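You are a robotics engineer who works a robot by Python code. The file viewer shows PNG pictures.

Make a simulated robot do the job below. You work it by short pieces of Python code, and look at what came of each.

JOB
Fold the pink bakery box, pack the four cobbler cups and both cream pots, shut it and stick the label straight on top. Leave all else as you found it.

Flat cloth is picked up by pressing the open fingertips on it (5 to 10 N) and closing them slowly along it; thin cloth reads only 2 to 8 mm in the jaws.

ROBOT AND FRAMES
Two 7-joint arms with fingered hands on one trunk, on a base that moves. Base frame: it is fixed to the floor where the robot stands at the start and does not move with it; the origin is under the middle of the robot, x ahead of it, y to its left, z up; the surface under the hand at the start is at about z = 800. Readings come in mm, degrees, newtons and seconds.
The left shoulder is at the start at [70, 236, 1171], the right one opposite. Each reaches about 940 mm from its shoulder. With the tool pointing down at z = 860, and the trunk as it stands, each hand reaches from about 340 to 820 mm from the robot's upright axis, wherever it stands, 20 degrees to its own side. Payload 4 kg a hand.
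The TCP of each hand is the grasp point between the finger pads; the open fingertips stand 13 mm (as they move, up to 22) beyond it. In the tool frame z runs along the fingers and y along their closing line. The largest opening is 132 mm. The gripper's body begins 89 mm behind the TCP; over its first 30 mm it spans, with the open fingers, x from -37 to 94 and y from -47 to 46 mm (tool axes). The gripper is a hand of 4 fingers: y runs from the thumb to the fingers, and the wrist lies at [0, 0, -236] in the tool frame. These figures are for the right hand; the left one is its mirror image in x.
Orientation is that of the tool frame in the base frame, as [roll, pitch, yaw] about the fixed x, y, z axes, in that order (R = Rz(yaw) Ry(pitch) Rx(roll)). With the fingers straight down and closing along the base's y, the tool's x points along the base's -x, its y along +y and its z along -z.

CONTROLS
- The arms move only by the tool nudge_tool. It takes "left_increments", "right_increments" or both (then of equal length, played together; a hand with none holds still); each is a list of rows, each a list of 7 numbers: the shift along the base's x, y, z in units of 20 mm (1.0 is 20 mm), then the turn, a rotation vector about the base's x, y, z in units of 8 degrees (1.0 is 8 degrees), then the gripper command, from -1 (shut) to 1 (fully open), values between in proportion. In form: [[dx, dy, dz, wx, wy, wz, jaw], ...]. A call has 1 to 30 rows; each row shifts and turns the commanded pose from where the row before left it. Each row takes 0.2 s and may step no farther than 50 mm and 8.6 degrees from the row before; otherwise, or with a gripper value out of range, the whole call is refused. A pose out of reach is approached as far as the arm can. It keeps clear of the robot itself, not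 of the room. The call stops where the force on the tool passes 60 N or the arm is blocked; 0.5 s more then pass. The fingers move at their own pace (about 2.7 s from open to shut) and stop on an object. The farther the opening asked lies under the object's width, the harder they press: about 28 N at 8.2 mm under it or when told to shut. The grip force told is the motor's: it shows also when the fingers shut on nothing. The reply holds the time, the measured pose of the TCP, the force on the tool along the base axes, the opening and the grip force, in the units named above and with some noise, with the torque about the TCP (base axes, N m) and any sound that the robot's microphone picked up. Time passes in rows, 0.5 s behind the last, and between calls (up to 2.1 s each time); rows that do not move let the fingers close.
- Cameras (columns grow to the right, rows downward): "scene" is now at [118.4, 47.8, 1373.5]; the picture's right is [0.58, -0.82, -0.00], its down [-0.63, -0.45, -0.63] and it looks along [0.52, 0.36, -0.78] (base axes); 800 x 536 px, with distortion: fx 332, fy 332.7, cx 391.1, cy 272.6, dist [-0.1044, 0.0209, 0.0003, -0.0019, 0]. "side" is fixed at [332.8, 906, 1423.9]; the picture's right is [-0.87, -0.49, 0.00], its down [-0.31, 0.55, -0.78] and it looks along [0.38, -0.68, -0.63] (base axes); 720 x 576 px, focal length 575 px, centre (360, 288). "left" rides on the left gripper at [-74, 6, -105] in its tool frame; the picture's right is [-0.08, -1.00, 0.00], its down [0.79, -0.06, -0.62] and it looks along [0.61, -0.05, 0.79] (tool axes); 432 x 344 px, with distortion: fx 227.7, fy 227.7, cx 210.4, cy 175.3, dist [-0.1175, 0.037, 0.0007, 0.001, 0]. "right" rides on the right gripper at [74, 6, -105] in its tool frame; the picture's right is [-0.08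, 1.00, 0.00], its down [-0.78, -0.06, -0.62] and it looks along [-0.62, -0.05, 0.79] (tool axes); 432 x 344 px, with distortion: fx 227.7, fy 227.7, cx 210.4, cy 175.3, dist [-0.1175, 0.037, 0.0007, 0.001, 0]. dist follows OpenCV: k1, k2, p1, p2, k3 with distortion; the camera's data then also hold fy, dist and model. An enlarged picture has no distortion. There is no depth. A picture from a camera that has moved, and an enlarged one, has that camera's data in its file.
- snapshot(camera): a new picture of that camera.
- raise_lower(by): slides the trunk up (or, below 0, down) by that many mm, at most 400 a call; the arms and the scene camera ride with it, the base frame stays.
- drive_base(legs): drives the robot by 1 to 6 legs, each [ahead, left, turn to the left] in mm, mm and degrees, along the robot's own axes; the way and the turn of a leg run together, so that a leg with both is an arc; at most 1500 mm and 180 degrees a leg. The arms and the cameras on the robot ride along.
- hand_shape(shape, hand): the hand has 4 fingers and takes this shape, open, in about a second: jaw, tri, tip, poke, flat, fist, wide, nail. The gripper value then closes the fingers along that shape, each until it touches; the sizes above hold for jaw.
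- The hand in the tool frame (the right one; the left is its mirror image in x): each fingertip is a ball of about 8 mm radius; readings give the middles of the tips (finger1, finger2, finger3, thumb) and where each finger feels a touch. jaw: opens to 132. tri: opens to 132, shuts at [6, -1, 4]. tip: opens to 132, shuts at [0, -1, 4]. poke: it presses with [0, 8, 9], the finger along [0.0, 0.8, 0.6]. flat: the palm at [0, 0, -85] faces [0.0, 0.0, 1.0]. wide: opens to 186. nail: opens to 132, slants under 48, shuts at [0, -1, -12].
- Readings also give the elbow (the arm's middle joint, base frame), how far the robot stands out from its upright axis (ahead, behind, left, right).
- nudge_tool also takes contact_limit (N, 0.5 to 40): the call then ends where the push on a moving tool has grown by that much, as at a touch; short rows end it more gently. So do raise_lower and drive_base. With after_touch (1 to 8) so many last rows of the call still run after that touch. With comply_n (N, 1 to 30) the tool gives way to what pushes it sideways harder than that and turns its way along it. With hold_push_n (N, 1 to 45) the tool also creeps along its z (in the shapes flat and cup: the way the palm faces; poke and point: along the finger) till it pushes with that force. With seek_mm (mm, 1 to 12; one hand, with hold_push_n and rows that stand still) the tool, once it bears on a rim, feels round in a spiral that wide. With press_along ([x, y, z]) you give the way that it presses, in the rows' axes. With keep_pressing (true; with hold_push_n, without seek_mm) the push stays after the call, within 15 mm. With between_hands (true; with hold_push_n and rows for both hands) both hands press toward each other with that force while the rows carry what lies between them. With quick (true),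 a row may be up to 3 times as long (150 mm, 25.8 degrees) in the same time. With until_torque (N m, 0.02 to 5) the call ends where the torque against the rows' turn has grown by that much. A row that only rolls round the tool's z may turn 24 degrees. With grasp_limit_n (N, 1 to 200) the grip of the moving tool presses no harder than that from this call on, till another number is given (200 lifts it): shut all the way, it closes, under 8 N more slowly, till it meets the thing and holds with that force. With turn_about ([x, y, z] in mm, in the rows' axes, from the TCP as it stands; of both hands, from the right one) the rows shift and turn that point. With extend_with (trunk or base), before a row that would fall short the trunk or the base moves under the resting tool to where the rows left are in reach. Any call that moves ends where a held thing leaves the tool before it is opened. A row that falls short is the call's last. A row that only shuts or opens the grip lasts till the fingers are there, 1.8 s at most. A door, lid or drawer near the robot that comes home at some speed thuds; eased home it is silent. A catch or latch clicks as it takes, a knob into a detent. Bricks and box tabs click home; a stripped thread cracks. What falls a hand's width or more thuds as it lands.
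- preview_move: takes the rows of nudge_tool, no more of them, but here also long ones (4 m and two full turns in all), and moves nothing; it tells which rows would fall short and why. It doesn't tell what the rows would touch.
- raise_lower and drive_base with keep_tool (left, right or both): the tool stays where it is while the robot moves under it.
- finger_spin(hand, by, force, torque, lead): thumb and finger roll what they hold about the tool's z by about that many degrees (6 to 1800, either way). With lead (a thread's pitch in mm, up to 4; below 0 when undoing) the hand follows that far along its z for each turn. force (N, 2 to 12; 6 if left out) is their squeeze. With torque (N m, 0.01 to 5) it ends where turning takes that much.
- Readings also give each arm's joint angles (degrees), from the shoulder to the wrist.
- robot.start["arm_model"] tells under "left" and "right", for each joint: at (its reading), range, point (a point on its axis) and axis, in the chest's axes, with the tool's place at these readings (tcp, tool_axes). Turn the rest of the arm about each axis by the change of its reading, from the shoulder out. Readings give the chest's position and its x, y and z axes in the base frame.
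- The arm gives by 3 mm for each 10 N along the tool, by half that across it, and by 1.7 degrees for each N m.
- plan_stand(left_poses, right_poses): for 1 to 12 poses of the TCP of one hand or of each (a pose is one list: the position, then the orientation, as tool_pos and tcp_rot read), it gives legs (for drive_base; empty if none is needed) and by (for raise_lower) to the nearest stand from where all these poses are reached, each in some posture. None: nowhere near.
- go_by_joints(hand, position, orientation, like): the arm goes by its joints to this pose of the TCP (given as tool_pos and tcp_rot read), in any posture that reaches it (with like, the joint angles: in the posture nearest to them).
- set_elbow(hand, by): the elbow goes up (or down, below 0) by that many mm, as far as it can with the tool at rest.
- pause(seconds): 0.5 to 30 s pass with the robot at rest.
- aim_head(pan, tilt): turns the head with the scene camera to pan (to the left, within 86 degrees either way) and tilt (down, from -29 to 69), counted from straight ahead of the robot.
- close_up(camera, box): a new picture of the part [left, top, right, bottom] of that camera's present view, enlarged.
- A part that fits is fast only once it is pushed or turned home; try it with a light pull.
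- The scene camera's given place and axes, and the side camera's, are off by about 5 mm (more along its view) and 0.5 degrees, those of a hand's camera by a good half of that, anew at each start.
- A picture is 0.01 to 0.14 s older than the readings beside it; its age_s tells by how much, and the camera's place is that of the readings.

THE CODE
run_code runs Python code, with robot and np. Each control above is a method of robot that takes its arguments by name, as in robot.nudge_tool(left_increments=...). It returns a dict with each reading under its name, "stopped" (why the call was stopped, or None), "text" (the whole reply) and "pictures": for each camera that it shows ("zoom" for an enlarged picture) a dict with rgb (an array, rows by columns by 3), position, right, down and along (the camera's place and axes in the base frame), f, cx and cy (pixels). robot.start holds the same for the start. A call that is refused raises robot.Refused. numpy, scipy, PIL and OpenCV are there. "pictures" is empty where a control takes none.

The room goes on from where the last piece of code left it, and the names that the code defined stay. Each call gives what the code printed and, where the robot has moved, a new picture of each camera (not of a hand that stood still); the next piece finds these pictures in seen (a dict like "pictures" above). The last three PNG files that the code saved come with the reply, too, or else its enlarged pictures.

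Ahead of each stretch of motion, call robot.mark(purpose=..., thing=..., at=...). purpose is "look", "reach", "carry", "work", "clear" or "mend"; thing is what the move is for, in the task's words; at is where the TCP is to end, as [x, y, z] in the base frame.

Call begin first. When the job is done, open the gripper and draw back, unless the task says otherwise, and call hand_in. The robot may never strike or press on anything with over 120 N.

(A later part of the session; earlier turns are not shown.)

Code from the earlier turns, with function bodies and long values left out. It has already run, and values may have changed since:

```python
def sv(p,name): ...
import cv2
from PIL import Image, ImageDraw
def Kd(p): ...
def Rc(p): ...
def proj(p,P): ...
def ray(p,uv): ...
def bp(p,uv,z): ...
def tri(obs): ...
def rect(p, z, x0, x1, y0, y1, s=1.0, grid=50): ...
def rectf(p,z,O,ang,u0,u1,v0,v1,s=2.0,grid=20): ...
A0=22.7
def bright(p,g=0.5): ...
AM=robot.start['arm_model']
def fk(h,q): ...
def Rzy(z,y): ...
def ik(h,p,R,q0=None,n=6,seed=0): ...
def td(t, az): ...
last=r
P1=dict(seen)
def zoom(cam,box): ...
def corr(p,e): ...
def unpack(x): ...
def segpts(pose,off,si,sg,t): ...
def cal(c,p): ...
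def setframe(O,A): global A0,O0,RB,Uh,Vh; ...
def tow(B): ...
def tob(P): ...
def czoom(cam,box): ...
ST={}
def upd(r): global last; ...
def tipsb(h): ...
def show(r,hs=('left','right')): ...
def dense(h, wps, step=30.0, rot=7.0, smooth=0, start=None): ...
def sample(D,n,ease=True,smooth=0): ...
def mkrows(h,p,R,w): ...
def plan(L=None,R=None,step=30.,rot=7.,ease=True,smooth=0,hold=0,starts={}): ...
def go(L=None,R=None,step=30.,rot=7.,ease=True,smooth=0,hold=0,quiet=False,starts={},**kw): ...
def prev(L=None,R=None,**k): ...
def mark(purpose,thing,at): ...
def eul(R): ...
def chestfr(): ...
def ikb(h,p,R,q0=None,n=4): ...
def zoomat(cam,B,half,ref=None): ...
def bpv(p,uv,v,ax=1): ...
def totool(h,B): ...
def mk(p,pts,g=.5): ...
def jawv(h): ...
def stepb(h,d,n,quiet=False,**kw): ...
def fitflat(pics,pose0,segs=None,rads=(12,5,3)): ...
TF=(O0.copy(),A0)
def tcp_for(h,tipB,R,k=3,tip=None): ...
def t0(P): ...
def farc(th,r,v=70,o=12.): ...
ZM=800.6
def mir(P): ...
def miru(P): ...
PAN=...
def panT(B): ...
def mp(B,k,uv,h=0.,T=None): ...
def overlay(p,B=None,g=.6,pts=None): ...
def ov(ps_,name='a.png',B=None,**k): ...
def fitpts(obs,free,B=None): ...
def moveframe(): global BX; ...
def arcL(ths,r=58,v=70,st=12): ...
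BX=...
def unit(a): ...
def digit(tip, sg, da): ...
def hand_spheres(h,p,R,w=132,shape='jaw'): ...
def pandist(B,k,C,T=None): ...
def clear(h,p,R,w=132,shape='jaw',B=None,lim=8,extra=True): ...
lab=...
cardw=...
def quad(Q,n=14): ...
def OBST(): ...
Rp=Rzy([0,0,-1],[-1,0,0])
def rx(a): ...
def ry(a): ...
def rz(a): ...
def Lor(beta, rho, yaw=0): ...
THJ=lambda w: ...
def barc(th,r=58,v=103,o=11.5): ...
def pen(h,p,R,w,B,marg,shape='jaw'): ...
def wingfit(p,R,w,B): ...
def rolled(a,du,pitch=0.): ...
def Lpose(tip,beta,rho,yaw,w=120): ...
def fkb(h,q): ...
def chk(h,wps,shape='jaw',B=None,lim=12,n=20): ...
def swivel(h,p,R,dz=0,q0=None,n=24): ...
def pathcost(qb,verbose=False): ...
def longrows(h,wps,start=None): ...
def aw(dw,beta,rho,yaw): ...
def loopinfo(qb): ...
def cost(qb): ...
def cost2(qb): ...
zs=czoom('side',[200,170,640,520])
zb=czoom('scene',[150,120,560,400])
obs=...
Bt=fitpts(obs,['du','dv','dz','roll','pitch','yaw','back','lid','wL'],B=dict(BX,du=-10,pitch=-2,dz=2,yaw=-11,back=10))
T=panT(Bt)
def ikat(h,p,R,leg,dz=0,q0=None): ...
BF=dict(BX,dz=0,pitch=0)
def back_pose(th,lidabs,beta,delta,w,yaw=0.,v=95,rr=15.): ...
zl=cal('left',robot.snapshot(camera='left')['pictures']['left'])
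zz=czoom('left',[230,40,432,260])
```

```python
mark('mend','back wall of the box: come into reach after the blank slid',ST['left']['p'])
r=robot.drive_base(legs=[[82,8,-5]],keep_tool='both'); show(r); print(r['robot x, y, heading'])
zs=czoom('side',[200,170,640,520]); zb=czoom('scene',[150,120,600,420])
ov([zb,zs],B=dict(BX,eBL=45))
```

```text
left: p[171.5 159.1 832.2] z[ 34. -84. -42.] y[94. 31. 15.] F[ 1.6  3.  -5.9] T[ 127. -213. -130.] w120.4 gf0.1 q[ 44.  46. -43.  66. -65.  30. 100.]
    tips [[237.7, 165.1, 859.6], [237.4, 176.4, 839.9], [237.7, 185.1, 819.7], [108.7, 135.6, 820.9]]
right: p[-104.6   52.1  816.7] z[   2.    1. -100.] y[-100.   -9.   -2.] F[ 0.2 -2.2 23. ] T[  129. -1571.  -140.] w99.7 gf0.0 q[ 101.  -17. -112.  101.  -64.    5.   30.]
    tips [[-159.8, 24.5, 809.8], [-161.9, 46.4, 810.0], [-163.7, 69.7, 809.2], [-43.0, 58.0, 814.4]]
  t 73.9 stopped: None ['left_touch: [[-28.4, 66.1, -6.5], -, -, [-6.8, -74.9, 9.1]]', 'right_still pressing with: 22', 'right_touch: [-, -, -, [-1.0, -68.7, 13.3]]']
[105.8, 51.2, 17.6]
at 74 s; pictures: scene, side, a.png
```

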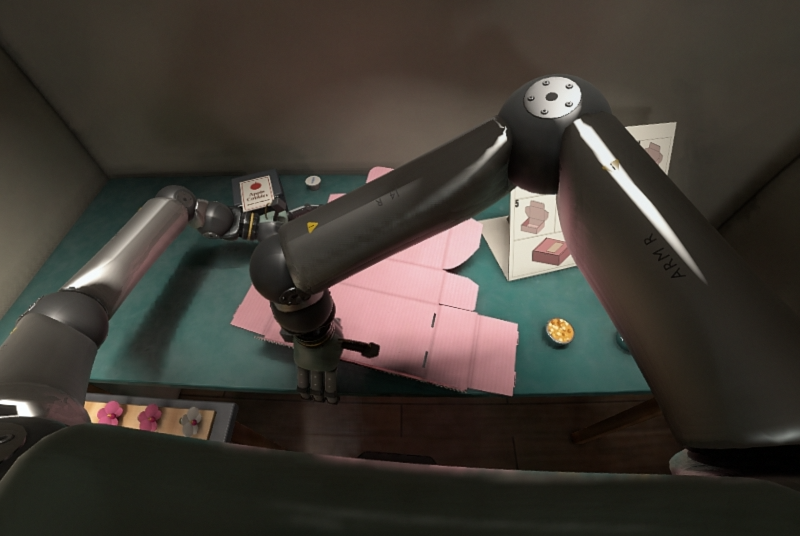

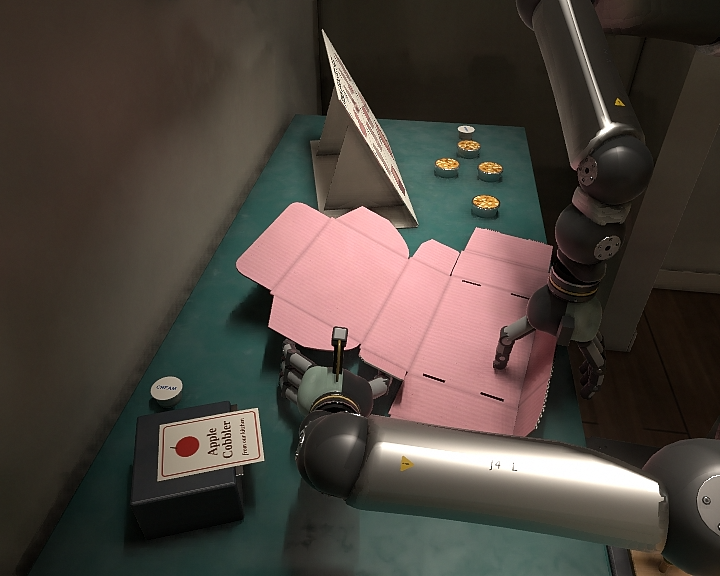

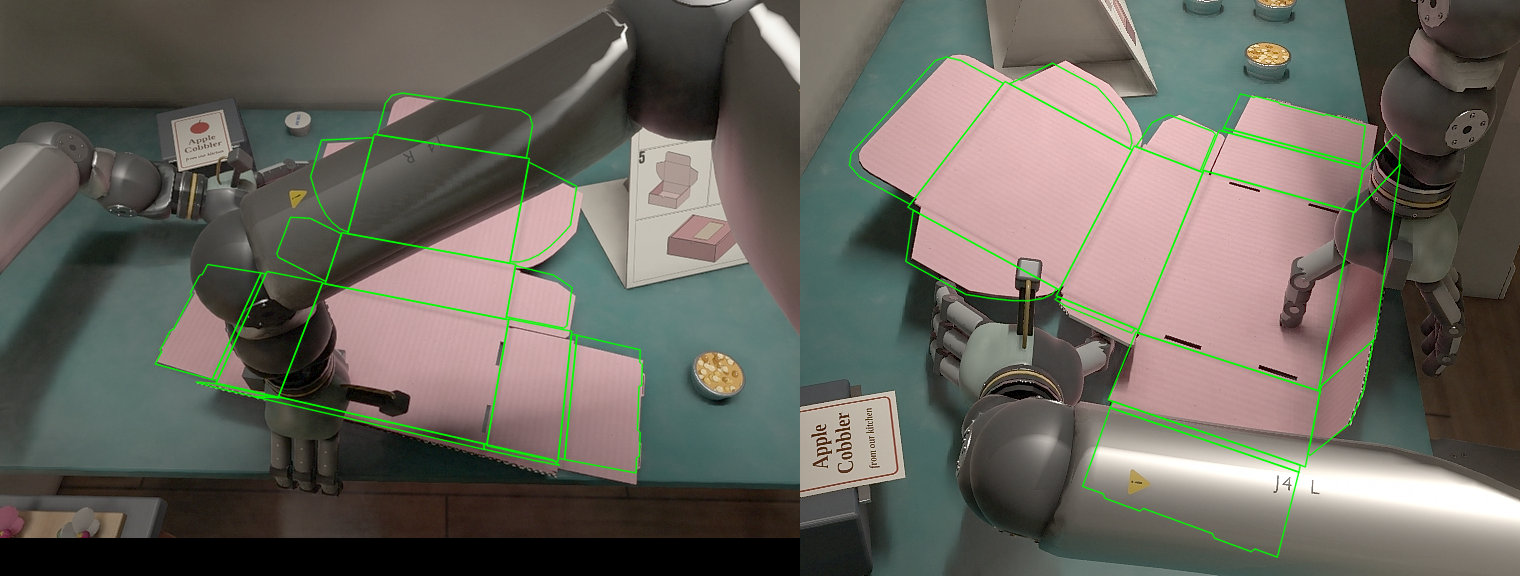

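```python
p1,R1,_=back_pose(24,24,26,14,120,14); sh=np.array([-8,-5,0]); p1=p1+sh
pl=ST['left']['p']; Rl=ST['left']['R']
Lw=[(pl+[36,-2,-4],Rl,120),(p1,R1,120)]
chk('left',Lw,B=dict(BX,back=60,lid=0),lim=3,n=8)
mark('mend','back wall of the box: thumb to the lid root',p1)
go(L=Lw,step=12,rot=3,smooth=1,hold=1); show(last,['right'])
zs=czoom('side',[200,170,640,520]); zb=czoom('scene',[150,120,600,420])
sv(zs,'a.png'); sv(zb,'b.png')
```

```text
left 0 [172. 159. 832.] ['eBL:thp -13o']
left 1 [178. 159. 832.] ['eBL:thp -8o']
left 2 [190. 158. 830.] ['label:palm 23']
left 3 [203. 157. 829.] ['label:palm 13']
left 4 [211. 150. 829.] ['label:palm 10']
left 5 [216. 139. 831.] ['label:palm 11']
left 6 [221. 127. 833.] ['label:palm 16']
left 7 [226. 116. 835.] ['label:wrist 19']
left 8 [229. 110. 836.] ['label:wrist 19']
left: p[228.8 111.6 833.6] z[ 29. -87. -39.] y[96. 24. 18.] F[-1.5  4.9 -5.8] T[ 141. -378. -300.] w119.4 gf0.1 q[ 58.  33. -56.  44. -68.  37.  90.]
    tips [[293.5, 113.8, 864.0], [295.5, 124.1, 843.5], [297.2, 132.5, 823.2], [162.8, 92.7, 820.3]]
  t 76.1 stopped: None ['left_touch: [-, -, -, [-5.5, -71.6, 5.3]]', 'right_still pressing with: 22', 'right_touch: [-, -, -, [0.1, -69.4, 11.8]]', "left joints allow a turn about the tool's z of: [350.0, -100.0]"]
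right: p[-106.9   51.3  813.3] z[   2.    0. -100.] y[-100.   -8.   -2.] F[-2.5 -7.2 23.9] T[   61. -1682.  -480.] w100.2 gf0.1 q[ 101.  -17. -112.  101.  -64.    4.   31.]
    tips [[-162.5, 24.3, 806.5], [-164.3, 46.3, 806.6], [-165.9, 69.6, 805.7], [-44.4, 56.0, 810.7]]
  t 76.1 stopped: None ['left_touch: [-, -, -, [-5.5, -71.6, 5.3]]', 'right_still pressing with: 22', 'right_touch: [-, -, -, [0.1, -69.4, 11.8]]', "left joints allow a turn about the tool's z of: [350.0, -100.0]"]
at 76 s; pictures: scene, left, side, a.png, b.png
```

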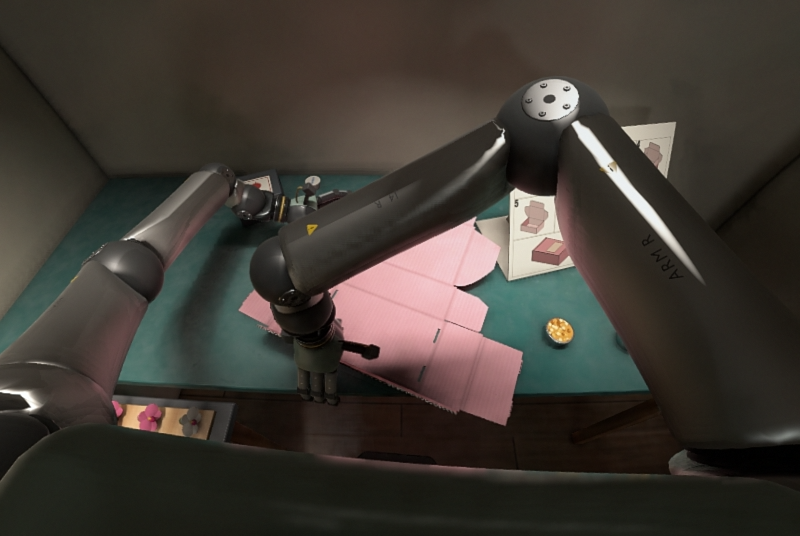

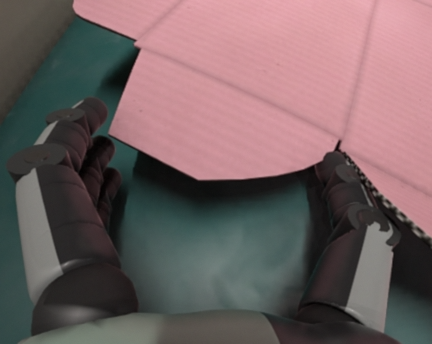

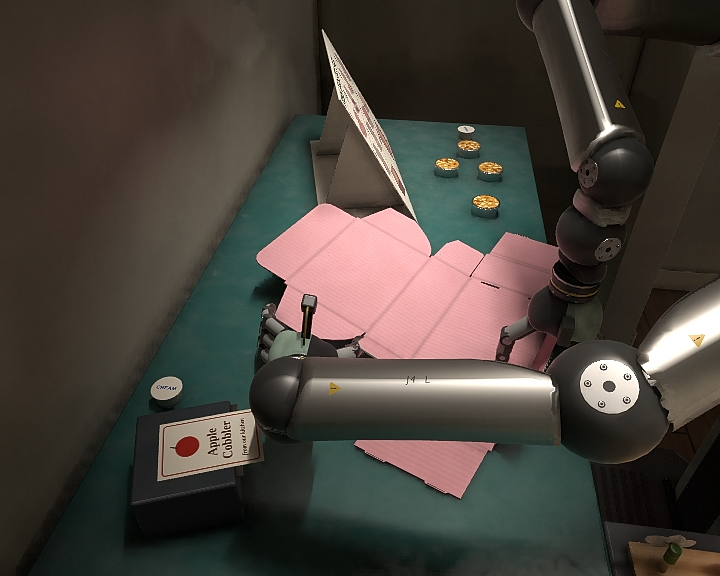

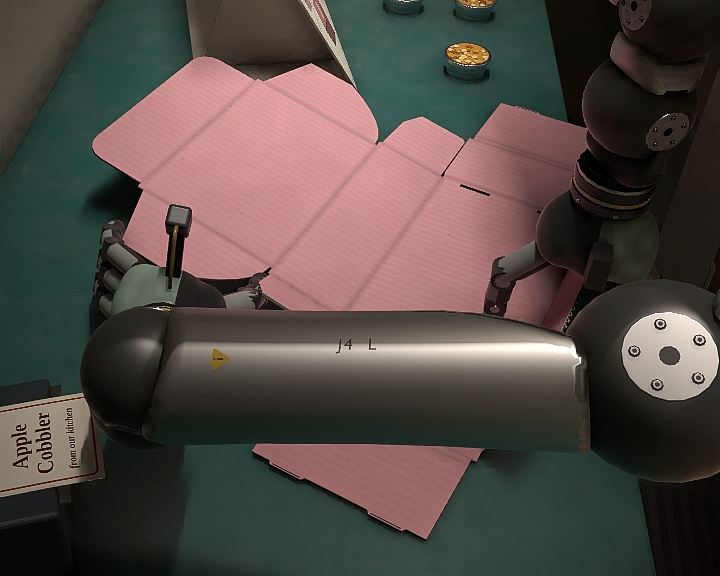

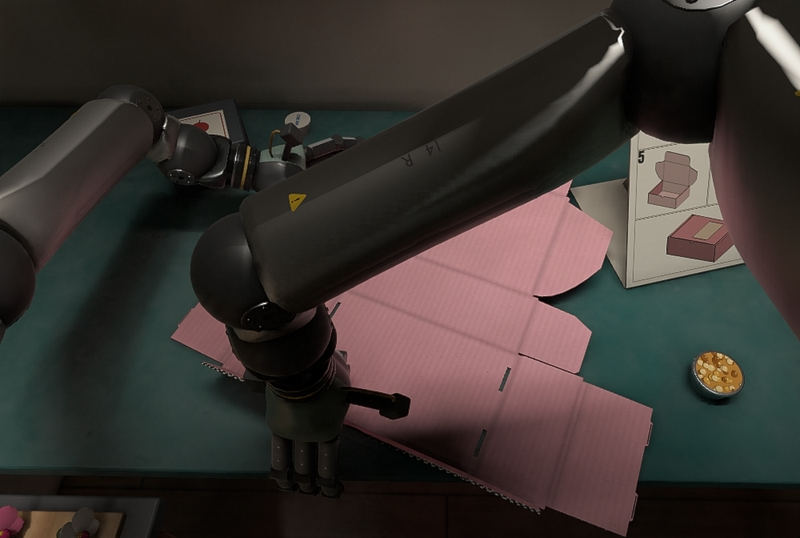

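```python
obs=[(zs,(252,451),'iL',(73.3,284,1.3)),(zs,(427,539),'iL',(-73.3,284,1.3)),(zs,(501,103),'iR',(73.3,-284,1.3)),(zs,(312,63),'wR',(281,-180.7,1.3)),(zs,(138,185),'lid',(311,111.6,1.3)),(zs,(422,117),'eBR',(139,-194.6,1.3)),(zs,(475,461),'oL',(-80.3,201.3,1.3)),(zs,(380,143),'back',(157,-119.5,1.3)),(zs,(257,80),'lid',(311,-111.6,1.3)),(zs,(261,282),'back',(157,119.5,1.3)),
(zb,(626,535),'iR',(-73.3,-284,1.3)),(zb,(653,408),'iR',(73.3,-284,1.3)),(zb,(613,231),'wR',(281,-180.7,1.3)),(zb,(171,337),'iL',(-73.3,284,1.3)),(zb,(592,332),'eBR',(139,-194.6,1.3)),(zb,(520,355),'base',(79,-123,1.3)),(zb,(541,512),'eFR',(-139,-194.6)),(zb,(203,364),'eFL',(-139,194.6))]
Bt=fitpts(obs,['du','dv','dz','roll','pitch','yaw','back','lid','front'],B=dict(BX,du=-15,dv=-10,pitch=-2,dz=2,yaw=-11,back=10))
ov([zb,zs],B=Bt)
print(mp(Bt,'base',[(-79,-123),(-79,123),(79,123),(79,-123)]))
T=panT(Bt)
for h in ('left','right'):
    for k in ('base','back'): print(h,k,((tipsb(h)-T[k][1])@T[k][0]).round(0).tolist())
print('table edge',t0([-194,200,800]),t0([-197,70,800]),t0([-200,-110,800]),t0([-203,-300,800]))
zz=czoom('left',[280,90,432,260]); z2_=czoom('side',[310,310,400,380])
Image.fromarray(cv2.resize(bright(zz),None,fx=2,fy=2)).save('b.png'); Image.fromarray(bright(z2_)).save('c.png')
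```

```text
{'du': -15.9, 'dv': -10.2, 'dz': 1.4, 'roll': -0.3, 'pitch': -0.2, 'yaw': -10.6, 'back': 9.8, 'lid': 5.2, 'front': 68.8} res [0.7 1.4 1.1 2.8 1.1 1.9 1.1 2.  2.2 8.7 1.7 0.7 0.9 1.7 0.3 1.  0.4 3.1]
[[-116.2 -116.6  802.4]
 [ -71.   125.3  801. ]
 [  84.3   96.3  801.7]
 [  39.1 -145.6  803. ]]
left base [[282.0, 178.0, 62.0], [282.0, 189.0, 41.0], [282.0, 198.0, 21.0], [157.0, 134.0, 18.0]]
left back [[289.0, 178.0, 27.0], [286.0, 189.0, 6.0], [282.0, 198.0, -14.0], [159.0, 134.0, 5.0]]
right base [[-150.0, 7.0, 5.0], [-156.0, 28.0, 5.0], [-162.0, 51.0, 5.0], [-40.0, 60.0, 9.0]]
right back [[-146.0, 7.0, 44.0], [-152.0, 28.0, 45.0], [-158.0, 51.0, 46.0], [-37.0, 60.0, 29.0]]
table edge [-176.9  177.   800. ] [-149.   50.  800.] [-109.3 -125.6  800. ] [ -67.2 -310.9  800. ]
at 76 s; pictures: a.png, b.png, c.png
```

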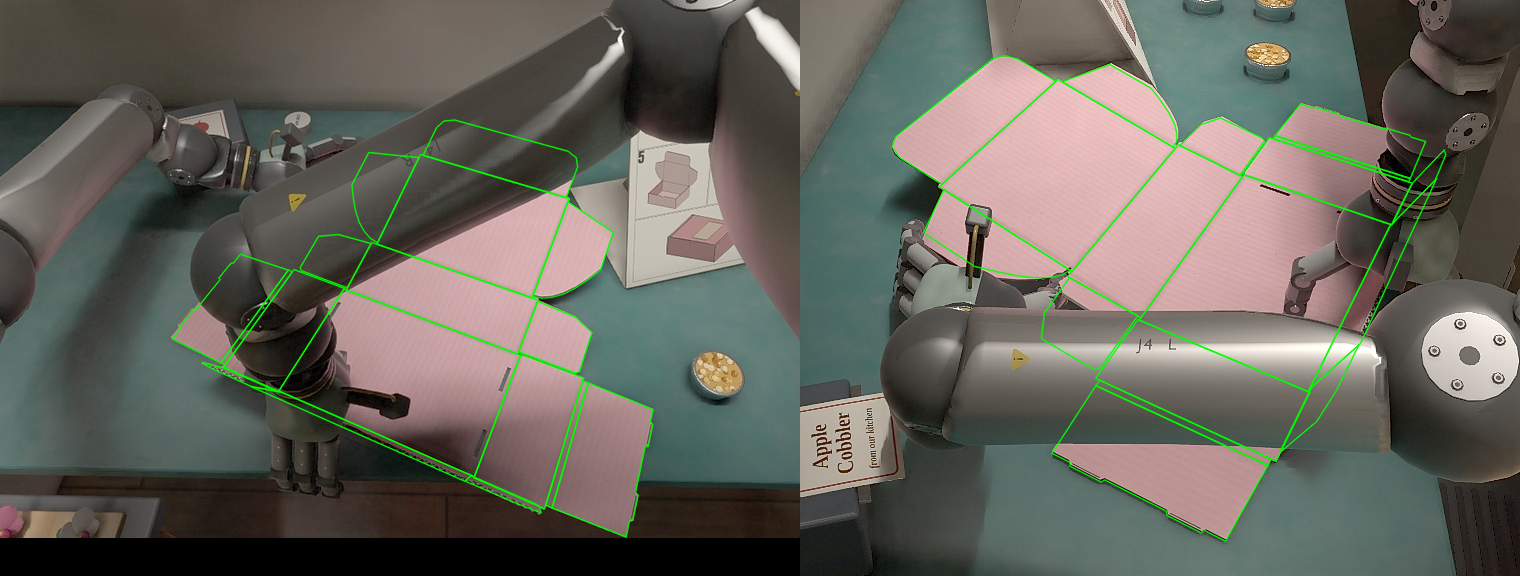

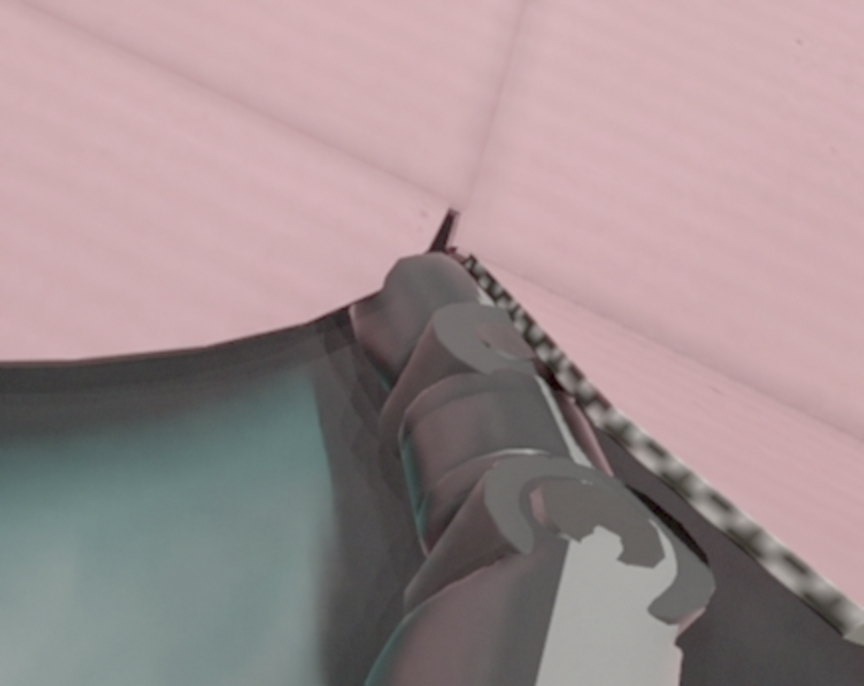

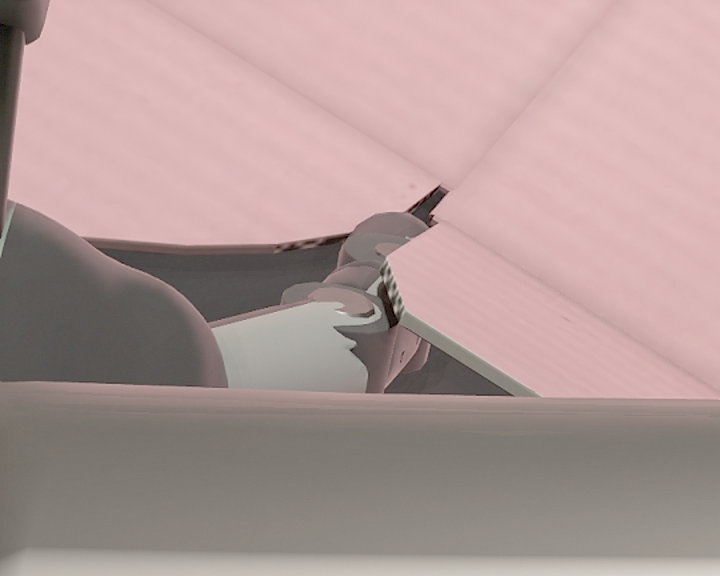

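```python
BX.update({k:Bt[k] for k in ('du','dv','yaw','back','lid')},dz=0,pitch=0,roll=0,wL=5,eBL=30,front=69); moveframe()
print(A0,'robot',tob(np.r_[last['robot x, y, heading'][:2],0]),'label',tob(lab).round(0).tolist(),'card',tob(cardw).round(0).tolist())
show(last)
def on_lid(th,lid,u,v,gap,B=None):
    B=dict(B or BX,back=th,lid=lid); return mp(B,'lid',(u,v),-gap),B
cand=[('back out',[160,168,814],24,9,31,dict(BX,back=7)),
 ('beside',[222,200,812],30,9,42,dict(BX,back=7)),
 ('under wing',[232,166,812],30,9,42,dict(BX,back=7))]
for th,u,v,be,rho,yw in [(22,230,162,24,14,38),(34,215,140,18,24,28),(44,190,110,15,33,18),(52,174,96,15,40,10)]:
    t,B=on_lid(th,6,u,v,12 if v<120 else 12-(v-111)*.12); cand.append((f'th{th}',t,be,rho,yw,dict(B,wL=8)))
for n_,t,be,rho,yw,B in cand:
    p,R=Lpose(t,be,rho,yw); print(n_,np.round(t),ikat('left',p,R,[0,0,0]),clear('left',p,R,120,B=dict(B,eBL=22),lim=6))
```

```text
-1.3325258739137134 robot [-370.8 -196.1    0. ] label [[254.0, 420.0, 875.0], [212.0, 471.0, 868.0], [121.0, 395.0, 873.0], [174.0, 340.0, 872.0]] card [[234.0, -222.0, 800.0], [490.0, -557.0, 800.0], [603.0, -462.0, 1063.0], [348.0, -129.0, 1063.0]]
left: p[218.2 164.7 833.6] z[ 44. -80. -39.] y[90. 41. 18.] F[-2.4  4.5 -5.8] T[ 208. -345. -300.] w119.4 gf0.1 q[ 58.  33. -56.  44. -68.  37.  90.]
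    tips [[281.4, 178.7, 864.0], [281.5, 189.1, 843.5], [281.6, 197.7, 823.2], [156.8, 133.9, 820.3]]
right: p[-100.7   43.7  813.3] z[   2.    1. -100.] y[-97. -26.  -2.] F[-1.1 -7.5 23.9] T[  368. -1642.  -480.] w100.2 gf0.1 q[ 101.  -17. -112.  101.  -64.    4.   31.]
    tips [[-150.4, 7.0, 806.5], [-156.2, 28.2, 806.6], [-162.0, 50.9, 805.7], [-40.2, 59.8, 810.7]]
  t 76.1 stopped: None ['left_touch: [-, -, -, [-5.5, -71.6, 5.3]]', 'right_still pressing with: 22', 'right_touch: [-, -, -, [0.1, -69.4, 11.8]]', "left joints allow a turn about the tool's z of: [350.0, -100.0]"]
back out [160 168 814] (np.float64(0.0), [60.0, 38.0, -72.0, 45.0, -46.0, 52.0, 108.0]) ['eBL:tht 4o', 'table:f+23d 3', 'label:wrist -6']
beside [222 200 812] (np.float64(0.0), [62.0, 33.0, -70.0, 36.0, -44.0, 44.0, 113.0]) ['table:f+23d -1', 'label:palm -18']
under wing [232 166 812] (np.float64(0.0), [59.0, 32.0, -62.0, 41.0, -47.0, 36.0, 112.0]) ['wL:tht -3o', 'table:f+23d -1', 'label:wrist -12']
th22 [219. 162. 859.] (np.float64(0.0), [58.0, 36.0, -59.0, 47.0, -46.0, 43.0, 109.0]) ['wL:tht -8o', 'label:palm 0']
th34 [194. 140. 875.] (np.float64(0.0), [60.0, 35.0, -67.0, 45.0, -42.0, 60.0, 100.0]) ['wL:tht -8o', 'label:wrist 6']
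th44 [166. 110. 872.] (np.float64(0.0), [62.0, 36.0, -74.0, 49.0, -40.0, 68.0, 91.0]) ['lid:thd -0o', 'wL:tht -9o', 'label:wrist 8']
th52 [146.  96. 870.] (np.float64(0.0), [64.0, 37.0, -78.0, 54.0, -43.0, 68.0, 81.0]) ['lid:thd -4o', 'wL:thp -10o', 'label:wrist 26']
at 76 s; pictures: none, as the robot has not moved
```

```python
CP=tob(quad(cardw,90))
def outl(B,k,n=12):
    P=np.array(PAN[k][3],float); return mp(B,k,np.concatenate([np.linspace(a,b,n) for a,b in zip(P,np.roll(P,-1,0))]))
for yw in (0,-1,-2):
    print(yw,[ (th,int(min(np.linalg.norm(outl(dict(BX,back=th,lid=6,yaw=yw),k)[:,None]-CP[None],axis=2).min() for k in ('wR','tuck','eBR')))) for th in (7,15,20,25,30,40,50)])
def labcl(p,R,w):
    C,r,nm=hand_spheres('left',p,R,w); return (np.linalg.norm(C[:,None]-OBST()['label'][None],axis=2)-r[:,None]).min(), (C[:,2]-r-799.3).min()
for t in ([165,160,812],[200,183,812],[212,155,812]):
    for w in (120,80):
        o=[]
        for be in (33,40,47):
            for yw in (15,30,45):
                p,R=Lpose(t,be,10 if w>100 else 14,yw,w); a,b=labcl(p,R,w); o.append(f'{be}/{yw}:{a:.0f},{b:.0f}')
        print(t,w,' '.join(o))
```

```text
0 [(7, 28), (15, 17), (20, 13), (25, 20), (30, 33), (40, 57), (50, 91)]
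-1 [(7, 23), (15, 13), (20, 11), (25, 22), (30, 35), (40, 54), (50, 91)]
-2 [(7, 19), (15, 8), (20, 12), (25, 24), (30, 37), (40, 52), (50, 91)]
[165, 160, 812] 120 33/15:8,3 33/30:3,3 33/45:25,1 40/15:13,3 40/30:15,3 40/45:27,2 47/15:27,3 47/30:30,3 47/45:33,3
[165, 160, 812] 80 33/15:13,3 33/30:19,3 33/45:47,0 40/15:19,3 40/30:28,3 40/45:49,1 47/15:31,3 47/30:41,3 47/45:53,3
[200, 183, 812] 120 33/15:10,3 33/30:-3,3 33/45:-16,1 40/15:20,3 40/30:-9,3 40/45:-7,2 47/15:31,3 47/30:4,3 47/45:9,3
[200, 183, 812] 80 33/15:1,3 33/30:-8,3 33/45:7,0 40/15:6,3 40/30:4,3 40/45:10,1 47/15:18,3 47/30:11,3 47/45:19,3
[212, 155, 812] 120 33/15:23,3 33/30:3,3 33/45:8,1 40/15:47,3 40/30:18,3 40/45:17,2 47/15:57,3 47/30:28,3 47/45:31,3
[212, 155, 812] 80 33/15:14,3 33/30:7,3 33/45:24,0 40/15:35,3 40/30:24,3 40/45:30,1 47/15:43,3 47/30:32,3 47/45:40,3
at 76 s; pictures: none, as the robot has not moved
```

```python
def shoulder(h):
    c,A=chestfr(); return tob(c+A@np.array(AM[h]['point'][1]))
SHL=shoulder('left'); print(SHL,np.linalg.norm(ST['left']['p']-236*ST['left']['R'][:,2]-SHL))
for t in ([166,156,812],[188,168,812],[205,161,813],[208,155,830]):
    o=[]
    for be in (30,36,42):
        for yw in (15,22,29):
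            p,R=Lpose(t,be,10,yw,120); a,b=labcl(p,R,120); o.append(f'{be}/{yw}:{a:.0f},{np.linalg.norm(p-236*R[:,2]-SHL):.0f}')
    print(t,' '.join(o))
for t,be,yw in [([188,168,812],42,22),([205,161,813],42,22),([205,161,813],40,26)]:
    print(ikat('left',*Lpose(t,be,10,yw),[0,0,0]))
```

```text
[-377.8   46.7 1201.9] 641.6806337281465
[166, 156, 812] 30/15:1,684 30/22:0,666 30/29:3,646 36/15:14,670 36/22:10,652 36/29:11,633 42/15:20,656 42/22:16,639 42/29:24,622
[188, 168, 812] 30/15:3,707 30/22:-6,689 30/29:-7,669 36/15:19,693 36/22:5,675 36/29:2,656 42/15:24,679 42/22:9,663 42/29:3,645
[205, 161, 813] 30/15:10,717 30/22:1,698 30/29:-8,678 36/15:31,703 36/22:19,685 36/29:9,666 42/15:41,690 42/22:25,673 42/29:12,655
[208, 155, 830] 30/15:29,711 30/22:19,691 30/29:10,671 36/15:44,697 36/22:28,678 36/29:15,659 42/15:52,685 42/22:38,667 42/29:26,649
(np.float64(0.0), [75.0, 30.0, -92.0, 39.0, -50.0, 47.0, 109.0])
(np.float64(0.0), [77.0, 25.0, -97.0, 34.0, -46.0, 51.0, 112.0])
(np.float64(0.0), [73.0, 29.0, -88.0, 38.0, -48.0, 46.0, 111.0])
at 76 s; pictures: none, as the robot has not moved
```

```python
K=[([163,150,815],32,10,25),([172,160,812.3],41,10,20),([189,168,812.3],45,10,17),([205,163,812.5],43,10,19)]
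Lw=[(*Lpose(*k),120) for k in K]
p_,R_,w_=sample(dense('left',Lw),12); print([tuple(np.round(labcl(p_[i],R_[i].as_matrix(),120))) for i in range(13)])
out,_=plan(L=Lw,step=9,rot=3.5); t=robot.preview_move(**out)['text']; print(t)
if t.startswith('every'):
    mark('mend','lid wing of the box: get the thumb under it',Lw[-1][0])
    go(L=Lw,step=9,rot=3.5,smooth=1,hold=1); show(last,['right'])
    zl=cal('left',robot.snapshot(camera='left')['pictures']['left']); zz=czoom('left',[230,60,432,260]); zs=czoom('side',[200,170,640,520])
    Image.fromarray(cv2.resize(bright(zz),None,fx=2,fy=2)).save('b.png'); ov([zl,zs],B=dict(BX,back=7,eBL=20))
```

```text
[(np.float64(16.0), np.float64(11.0)), (np.float64(17.0), np.float64(10.0)), (np.float64(17.0), np.float64(8.0)), (np.float64(15.0), np.float64(6.0)), (np.float64(15.0), np.float64(5.0)), (np.float64(11.0), np.float64(5.0)), (np.float64(10.0), np.float64(4.0)), (np.float64(10.0), np.float64(4.0)), (np.float64(12.0), np.float64(3.0)), (np.float64(19.0), np.float64(3.0)), (np.float64(26.0), np.float64(4.0)), (np.float64(30.0), np.float64(4.0)), (np.float64(32.0), np.float64(4.0))]
every row is in reach
left fingertips at the last pose, as now bent (base frame): [[822.0, 424.0, 853.0], [820.0, 439.0, 835.0], [819.0, 453.0, 817.0], [691.0, 397.0, 814.0]]
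left: p[270.2 189.8 826.7] z[ 36. -69. -63.] y[93. 34. 16.] F[-0.4 -0.2  0.5] T[-11.  30.  10.] w119.3 gf0.0 q[  77.   17. -100.   19.  -55.   58.  102.]
    tips [[337.0, 194.7, 851.7], [335.2, 209.9, 834.5], [333.4, 223.2, 817.1], [208.1, 164.1, 812.7]]
  t 79.6 stopped: None ['left_touch: [-, -, -, [6.0, -76.8, 12.2]]', 'right_still pressing with: 22', 'right_touch: [-, -, -, [0.0, -70.4, 12.1]]', "left joints allow a turn about the tool's z of: [350.0, -70.0]"]
right: p[-100.8   43.7  813.4] z[   1.    1. -100.] y[-96. -27.  -2.] F[-0.2 -4.8 22.1] T[  355. -1492.  -350.] w100.5 gf0.1 q[ 101.  -17. -112.  100.  -64.    5.   30.]
    tips [[-150.2, 6.6, 806.9], [-156.2, 27.7, 807.0], [-162.2, 50.3, 806.1], [-40.4, 60.3, 810.5]]
  t 79.6 stopped: None ['left_touch: [-, -, -, [6.0, -76.8, 12.2]]', 'right_still pressing with: 22', 'right_touch: [-, -, -, [0.0, -70.4, 12.1]]', "left joints allow a turn about the tool's z of: [350.0, -70.0]"]
at 80 s; pictures: scene, left, side, b.png, a.png
```

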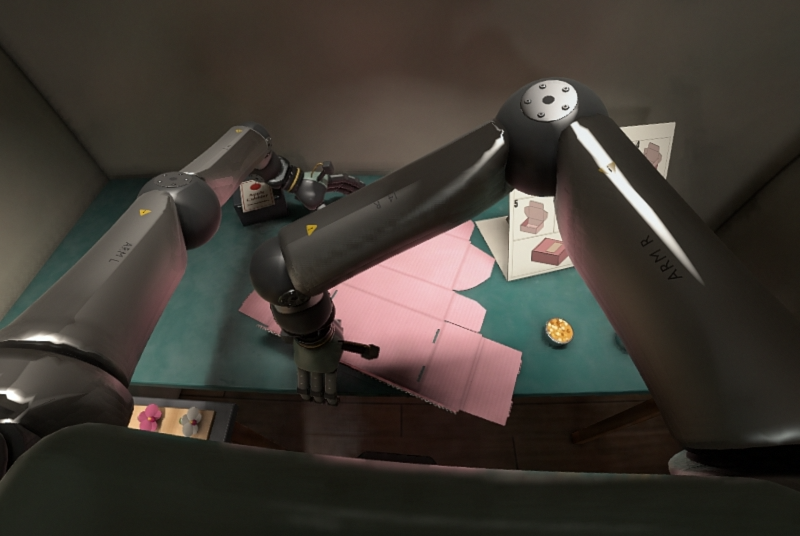

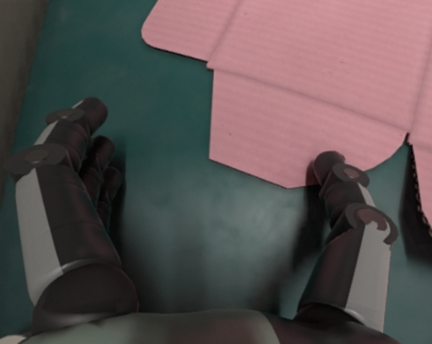

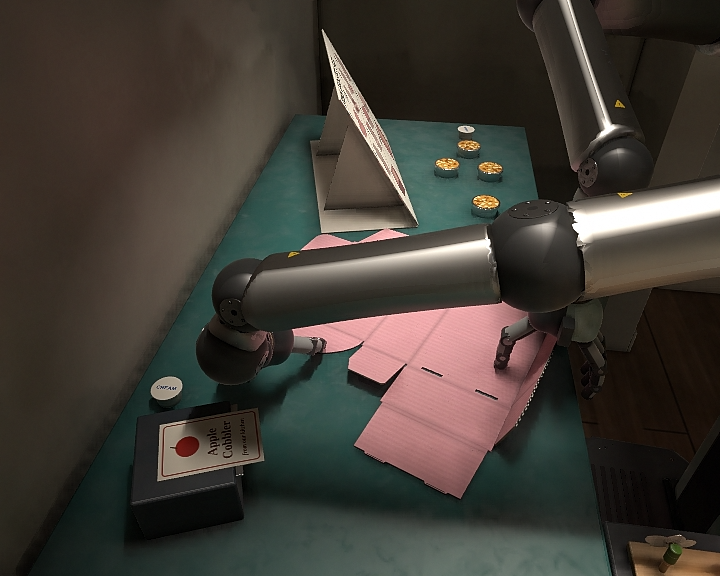

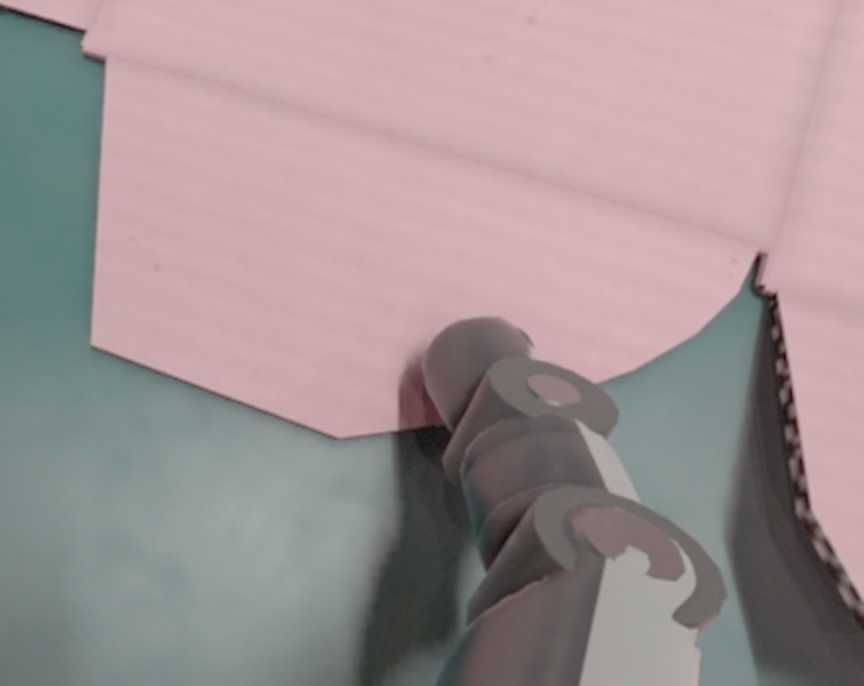

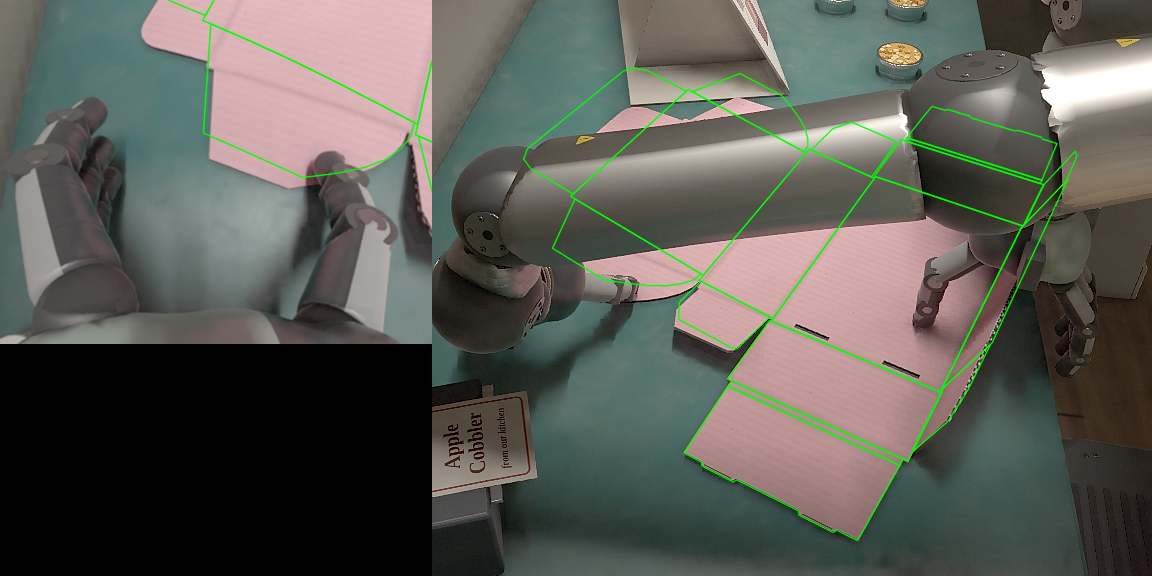

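```python
BX.update(back=0,lid=0,wL=0,eBL=17)
def frame1():  # pose of the first frame in the present one
    o=t0([0,0,0]); return o,TF[1]-A0
o1,a1=frame1(); print('box in first frame',rz(-a1)@(-o1),-a1)
def place(u,v,yaw):
    c=t0([u,v,0]); Y=a1+yaw; return dict(BX,du=c[0],dv=c[1],yaw=Y),(lambda p,R:(rz(Y)@np.array(p,float)+[c[0],c[1],0],rz(Y)@R))
for pl_ in [(-90,-30,-5),(-98,-40,-5),(-90,-40,-9)]:
    Bn,g_=place(*pl_); print(pl_)
    for t in ([183,200,815],[190,178,812],[198,145,811.5]):
        o=[]
        for be in (28,35,42):
            for yw in (10,20,30):
                p,R=g_(*Lpose(t,be,10,yw,120)); a,b=labcl(p,R,120); o.append(f'{be}/{yw}:{a:.0f},{np.linalg.norm(p-236*R[:,2]-SHL):.0f}')
        print('  ',t,' '.join(o))
    print('  card',[ int(min(np.linalg.norm(outl(dict(Bn,back=th),k)[:,None]-CP[None],axis=2).min() for k in ('wR','tuck','eBR','iR'))) for th in (0,20,40)])
cups={}
for n_,a,b in [('cup1',(563,352),(486,202)),('cup2',(624,324),(447,164)),('cup3',(633,364),(490,168)),('cup4',(671,347),(468,145)),('cream1',(708,348),(466,129)),('cream2',(344,192),(167,388))]:
    X,e=tri([(cal('scene',P1['scene']),a),(cal('side',P1['side']),b)]); cups[n_]=X; print(n_,X,e,rz(-a1)@(tob(X)-o1))
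```

```text
box in first frame [-81.9 -20.    0. ] -24.28097645558394
(-90, -30, -5)
   [183, 200, 815] 28/10:-13,641 28/20:-4,614 28/30:-8,585 35/10:-8,624 35/20:-6,598 35/30:-7,570 42/10:-5,608 42/20:-7,584 42/30:-6,558
   [190, 178, 812] 28/10:-11,641 28/20:2,613 28/30:-6,584 35/10:-4,624 35/20:-3,597 35/30:-3,569 42/10:-1,608 42/20:-2,583 42/30:-2,557
   [198, 145, 811.5] 28/10:-5,637 28/20:14,608 28/30:17,579 35/10:3,621 35/20:16,593 35/30:15,565 42/10:12,606 42/20:17,581 42/30:17,554
  card [80, 80, 69]
(-98, -40, -5)
   [183, 200, 815] 28/10:-3,632 28/20:-1,604 28/30:-0,576 35/10:1,614 35/20:-3,588 35/30:-0,561 42/10:1,599 42/20:-6,574 42/30:1,548
   [190, 178, 812] 28/10:-1,631 28/20:9,603 28/30:5,574 35/10:7,614 35/20:8,587 35/30:8,560 42/10:9,599 42/20:10,574 42/30:6,548
   [198, 145, 811.5] 28/10:6,628 28/20:25,599 28/30:27,570 35/10:14,612 35/20:27,584 35/30:27,556 42/10:23,597 42/20:28,572 42/30:27,545
  card [74, 76, 59]
(-90, -40, -9)
   [183, 200, 815] 28/10:-19,658 28/20:-7,630 28/30:-3,601 35/10:-12,640 35/20:-4,614 35/30:-4,587 42/10:0,625 42/20:-2,600 42/30:-7,574
   [190, 178, 812] 28/10:-19,656 28/20:-3,629 28/30:9,599 35/10:-10,640 35/20:2,613 35/30:7,585 42/10:2,624 42/20:7,599 42/30:10,573
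   [198, 145, 811.5] 28/10:-8,653 28/20:6,624 28/30:27,594 35/10:5,636 35/20:12,609 35/30:27,580 42/10:21,622 42/20:21,596 42/30:30,569
  card [68, 61, 44]
cup1 [ 610.9 -102.1  825.6] [0.9 0.9] [ -95.2 -384.3  825.6]
cup2 [ 746.2 -223.2  822.9] [1.3 1.3] [ -17.8 -548.6  822.9]
cup3 [ 654.7 -252.3  822.4] [0.6 0.6] [-113.4 -539.8  822.4]
cup4 [ 737.5 -333.6  824.1] [0.6 0.6] [ -68.8 -646.9  824.1]
cream1 [ 776.3 -420.2  823.1] [0.3 0.3] [ -66.8 -741.8  823.1]
cream2 [822.9 577.7 822.8] [1.4 1.4] [365.1 159.  822.8]
at 80 s; pictures: none, as the robot has not moved
```

```python
Bn,g_=place(-90,-25,-2)
def Lq(tip,be,rho,yw,w=120): return g_(*Lpose(tip,be,rho,yw,w))
LW=Lq([128,268,826],26,9,28)
pl=ST['left']['p']; Rl=ST['left']['R']
Lw=[(pl+[-8,-4,32],Rl,120),(*Lq([150,120,858],36,9,22),120),(*Lq([122,215,848],30,9,27),120),(*LW,120)]
p_,R_,w_=sample(dense('left',Lw),14); print([int(labcl(p_[i],R_[i].as_matrix(),120)[0]) for i in range(15)]); chk('left',Lw,lim=5,n=14)
CV=45.; PP=np.array([-94,CV,846.]); Rp17=Rzy(td(17,0),[-1,0,0])
Rw=[(ST['right']['p']+[0,0,18],ST['right']['R'],95,8),(PP,Rp17,30),(PP,Rp17,0)]
out,_=plan(L=Lw,R=Rw,step=25,rot=5); print(len(out['left_increments']),robot.preview_move(**out)['text'].split('\n')[0])
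def rolledpose(a):
    c=np.array([0,-287,799.3]); return c+rx(a)@(PP-c),rx(a)@Rp17
Rw2=[(PP+[0,0,8],Rp17),g_(PP+[0,0,10],Rp17),g_(*rolledpose(9)),g_(*rolledpose(18))]
print([w[0].round(0) for w in Rw2])
print(robot.preview_move(right_increments=longrows('right',[(PP,Rp17)]+Rw2+[g_([-77,65,815],Rp)]))['text'].split('\n')[0])
```

```text
[31, 34, 42, 35, 45, 49, 43, 49, 43, 40, 36, 34, 27, 16, 12]
left 0 [270. 190. 827.] ['wL:thd 2i', 'table:thd 4']
left 12 [ 63. 311. 852.] ['label:f-23d 27']
left 13 [ 56. 333. 842.] ['label:f-23d 16']
left 14 [ 53. 344. 837.] ['label:f-23d 13']
15 every row is in reach
[array([-94.,  45., 854.]), array([-109.,   -2.,  856.]), array([-105.,  -12.,  897.]), array([-98., -30., 946.])]
every row is in reach
at 80 s; pictures: scene, side
```

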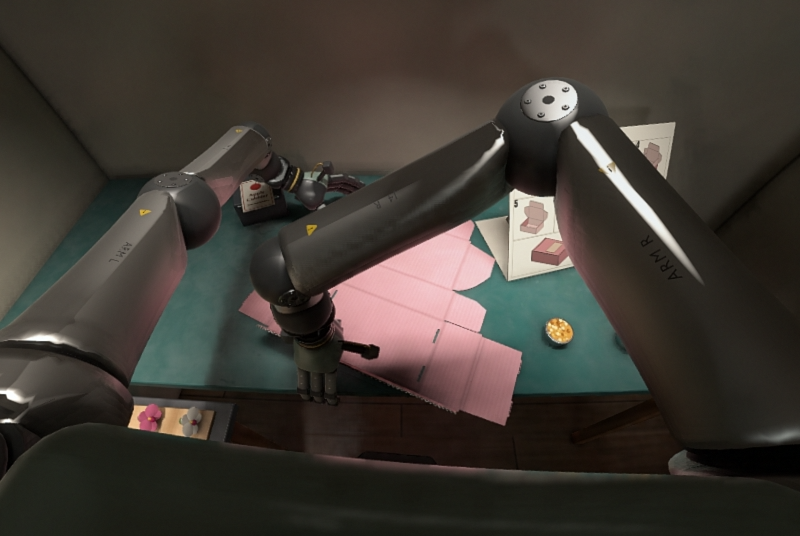

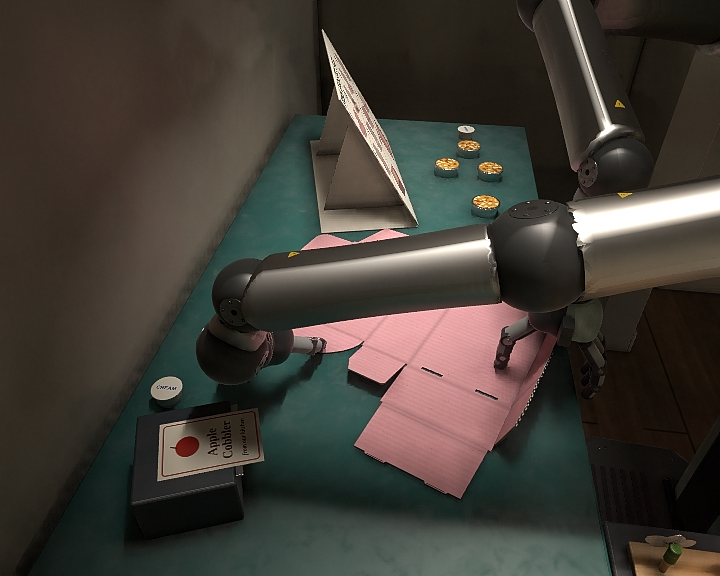

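```python
Lw=[(pl+[-8,-4,32],Rl,120),(*Lq([145,120,862],36,9,22),120),(*Lq([112,215,864],30,9,27),120),(*Lq([112,262,862],27,9,28),120)]
p_,R_,w_=sample(dense('left',Lw),14); print([int(labcl(p_[i],R_[i].as_matrix(),120)[0]) for i in range(15)])
mark('mend','pink bakery box: pinch the front wall to set it square again',PP)
go(L=Lw,R=Rw,step=25,rot=5,smooth=1,hold=2,grasp_limit_n=24)
pe,Re=g_(PP+[0,0,6],Rp17); Re=rz(2)@Re
mark('mend','pink bakery box: set it square again',pe)
go(R=[(PP+[0,0,6],Rp17,0,4),(pe,Re,0)],step=10,rot=2.2,hold=1)
zs=czoom('side',[200,170,640,520]); zb=czoom('scene',[150,140,600,440])
ov([zb,zs],B=Bn)
```

```text
[31, 34, 43, 36, 45, 52, 47, 50, 49, 44, 43, 42, 38, 31, 29]
left: p[ 37.7 332.2 872.6] z[ 74. -55. -38.] y[63. 76. 14.] F[ 0.2 -0.5  0.3] T[-20. -20. -20.] w119.3 gf0.0 q[ 10.  79. -32.  93. -21.  38. 133.]
    tips [[88.9, 373.5, 900.8], [84.1, 382.1, 880.0], [80.2, 389.1, 859.4], [-2.4, 277.7, 861.1]]
right: p[-96.7  44.1 838.1] z[ 25.   0. -97.] y[-97.  -1. -25.] F[-0.9  0.8  0.3] T[  0. -10.  50.] w0.0 gf24.0 q[ 102.  -23. -108.  102.  -77.   -2.   53.]
    tips [[-102.7, 20.9, 831.3], [-101.3, 43.7, 831.9], [-101.4, 67.0, 831.5], [-88.2, 44.0, 837.2]]
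  t 84.7 stopped: None ['left_mean force: [-0.09, -0.15, 0.03]', 'right_mean force: [0.19, -0.08, -0.09]', 'right_touch: [[23.0, 1.2, 4.0], [-0.6, 0.7, 3.8], [-23.3, 0.9, 3.8], [-0.1, -2.5, 4.1]]', "left joints allow a turn about the tool's z of: [310.0, -70.0]", "right joints allow a turn about the tool's z of: [120.0, -220.0]"]
right: p[-106.1   -1.3  850.7] z[ 26.  12. -96.] y[-87. -39. -29.] F[-0.3  0.7 -0.6] T[ 10.   0. -90.] w0.0 gf23.9 q[ 107.  -18. -108.  120.  -73.  -10.   42.]
    tips [[-102.2, -24.8, 843.5], [-109.9, -3.3, 844.3], [-118.5, 18.2, 844.9], [-98.2, 2.0, 850.1]]
  t 88.2 stopped: None ['right_touch: [[23.5, 1.4, 3.6], [-0.3, 1.3, 3.6], [-22.6, 0.1, 3.5], [0.1, -1.7, 4.2]]', "right joints allow a turn about the tool's z of: [130.0, -80.0]"]
at 88 s; pictures: scene, right, left, side, a.png
```

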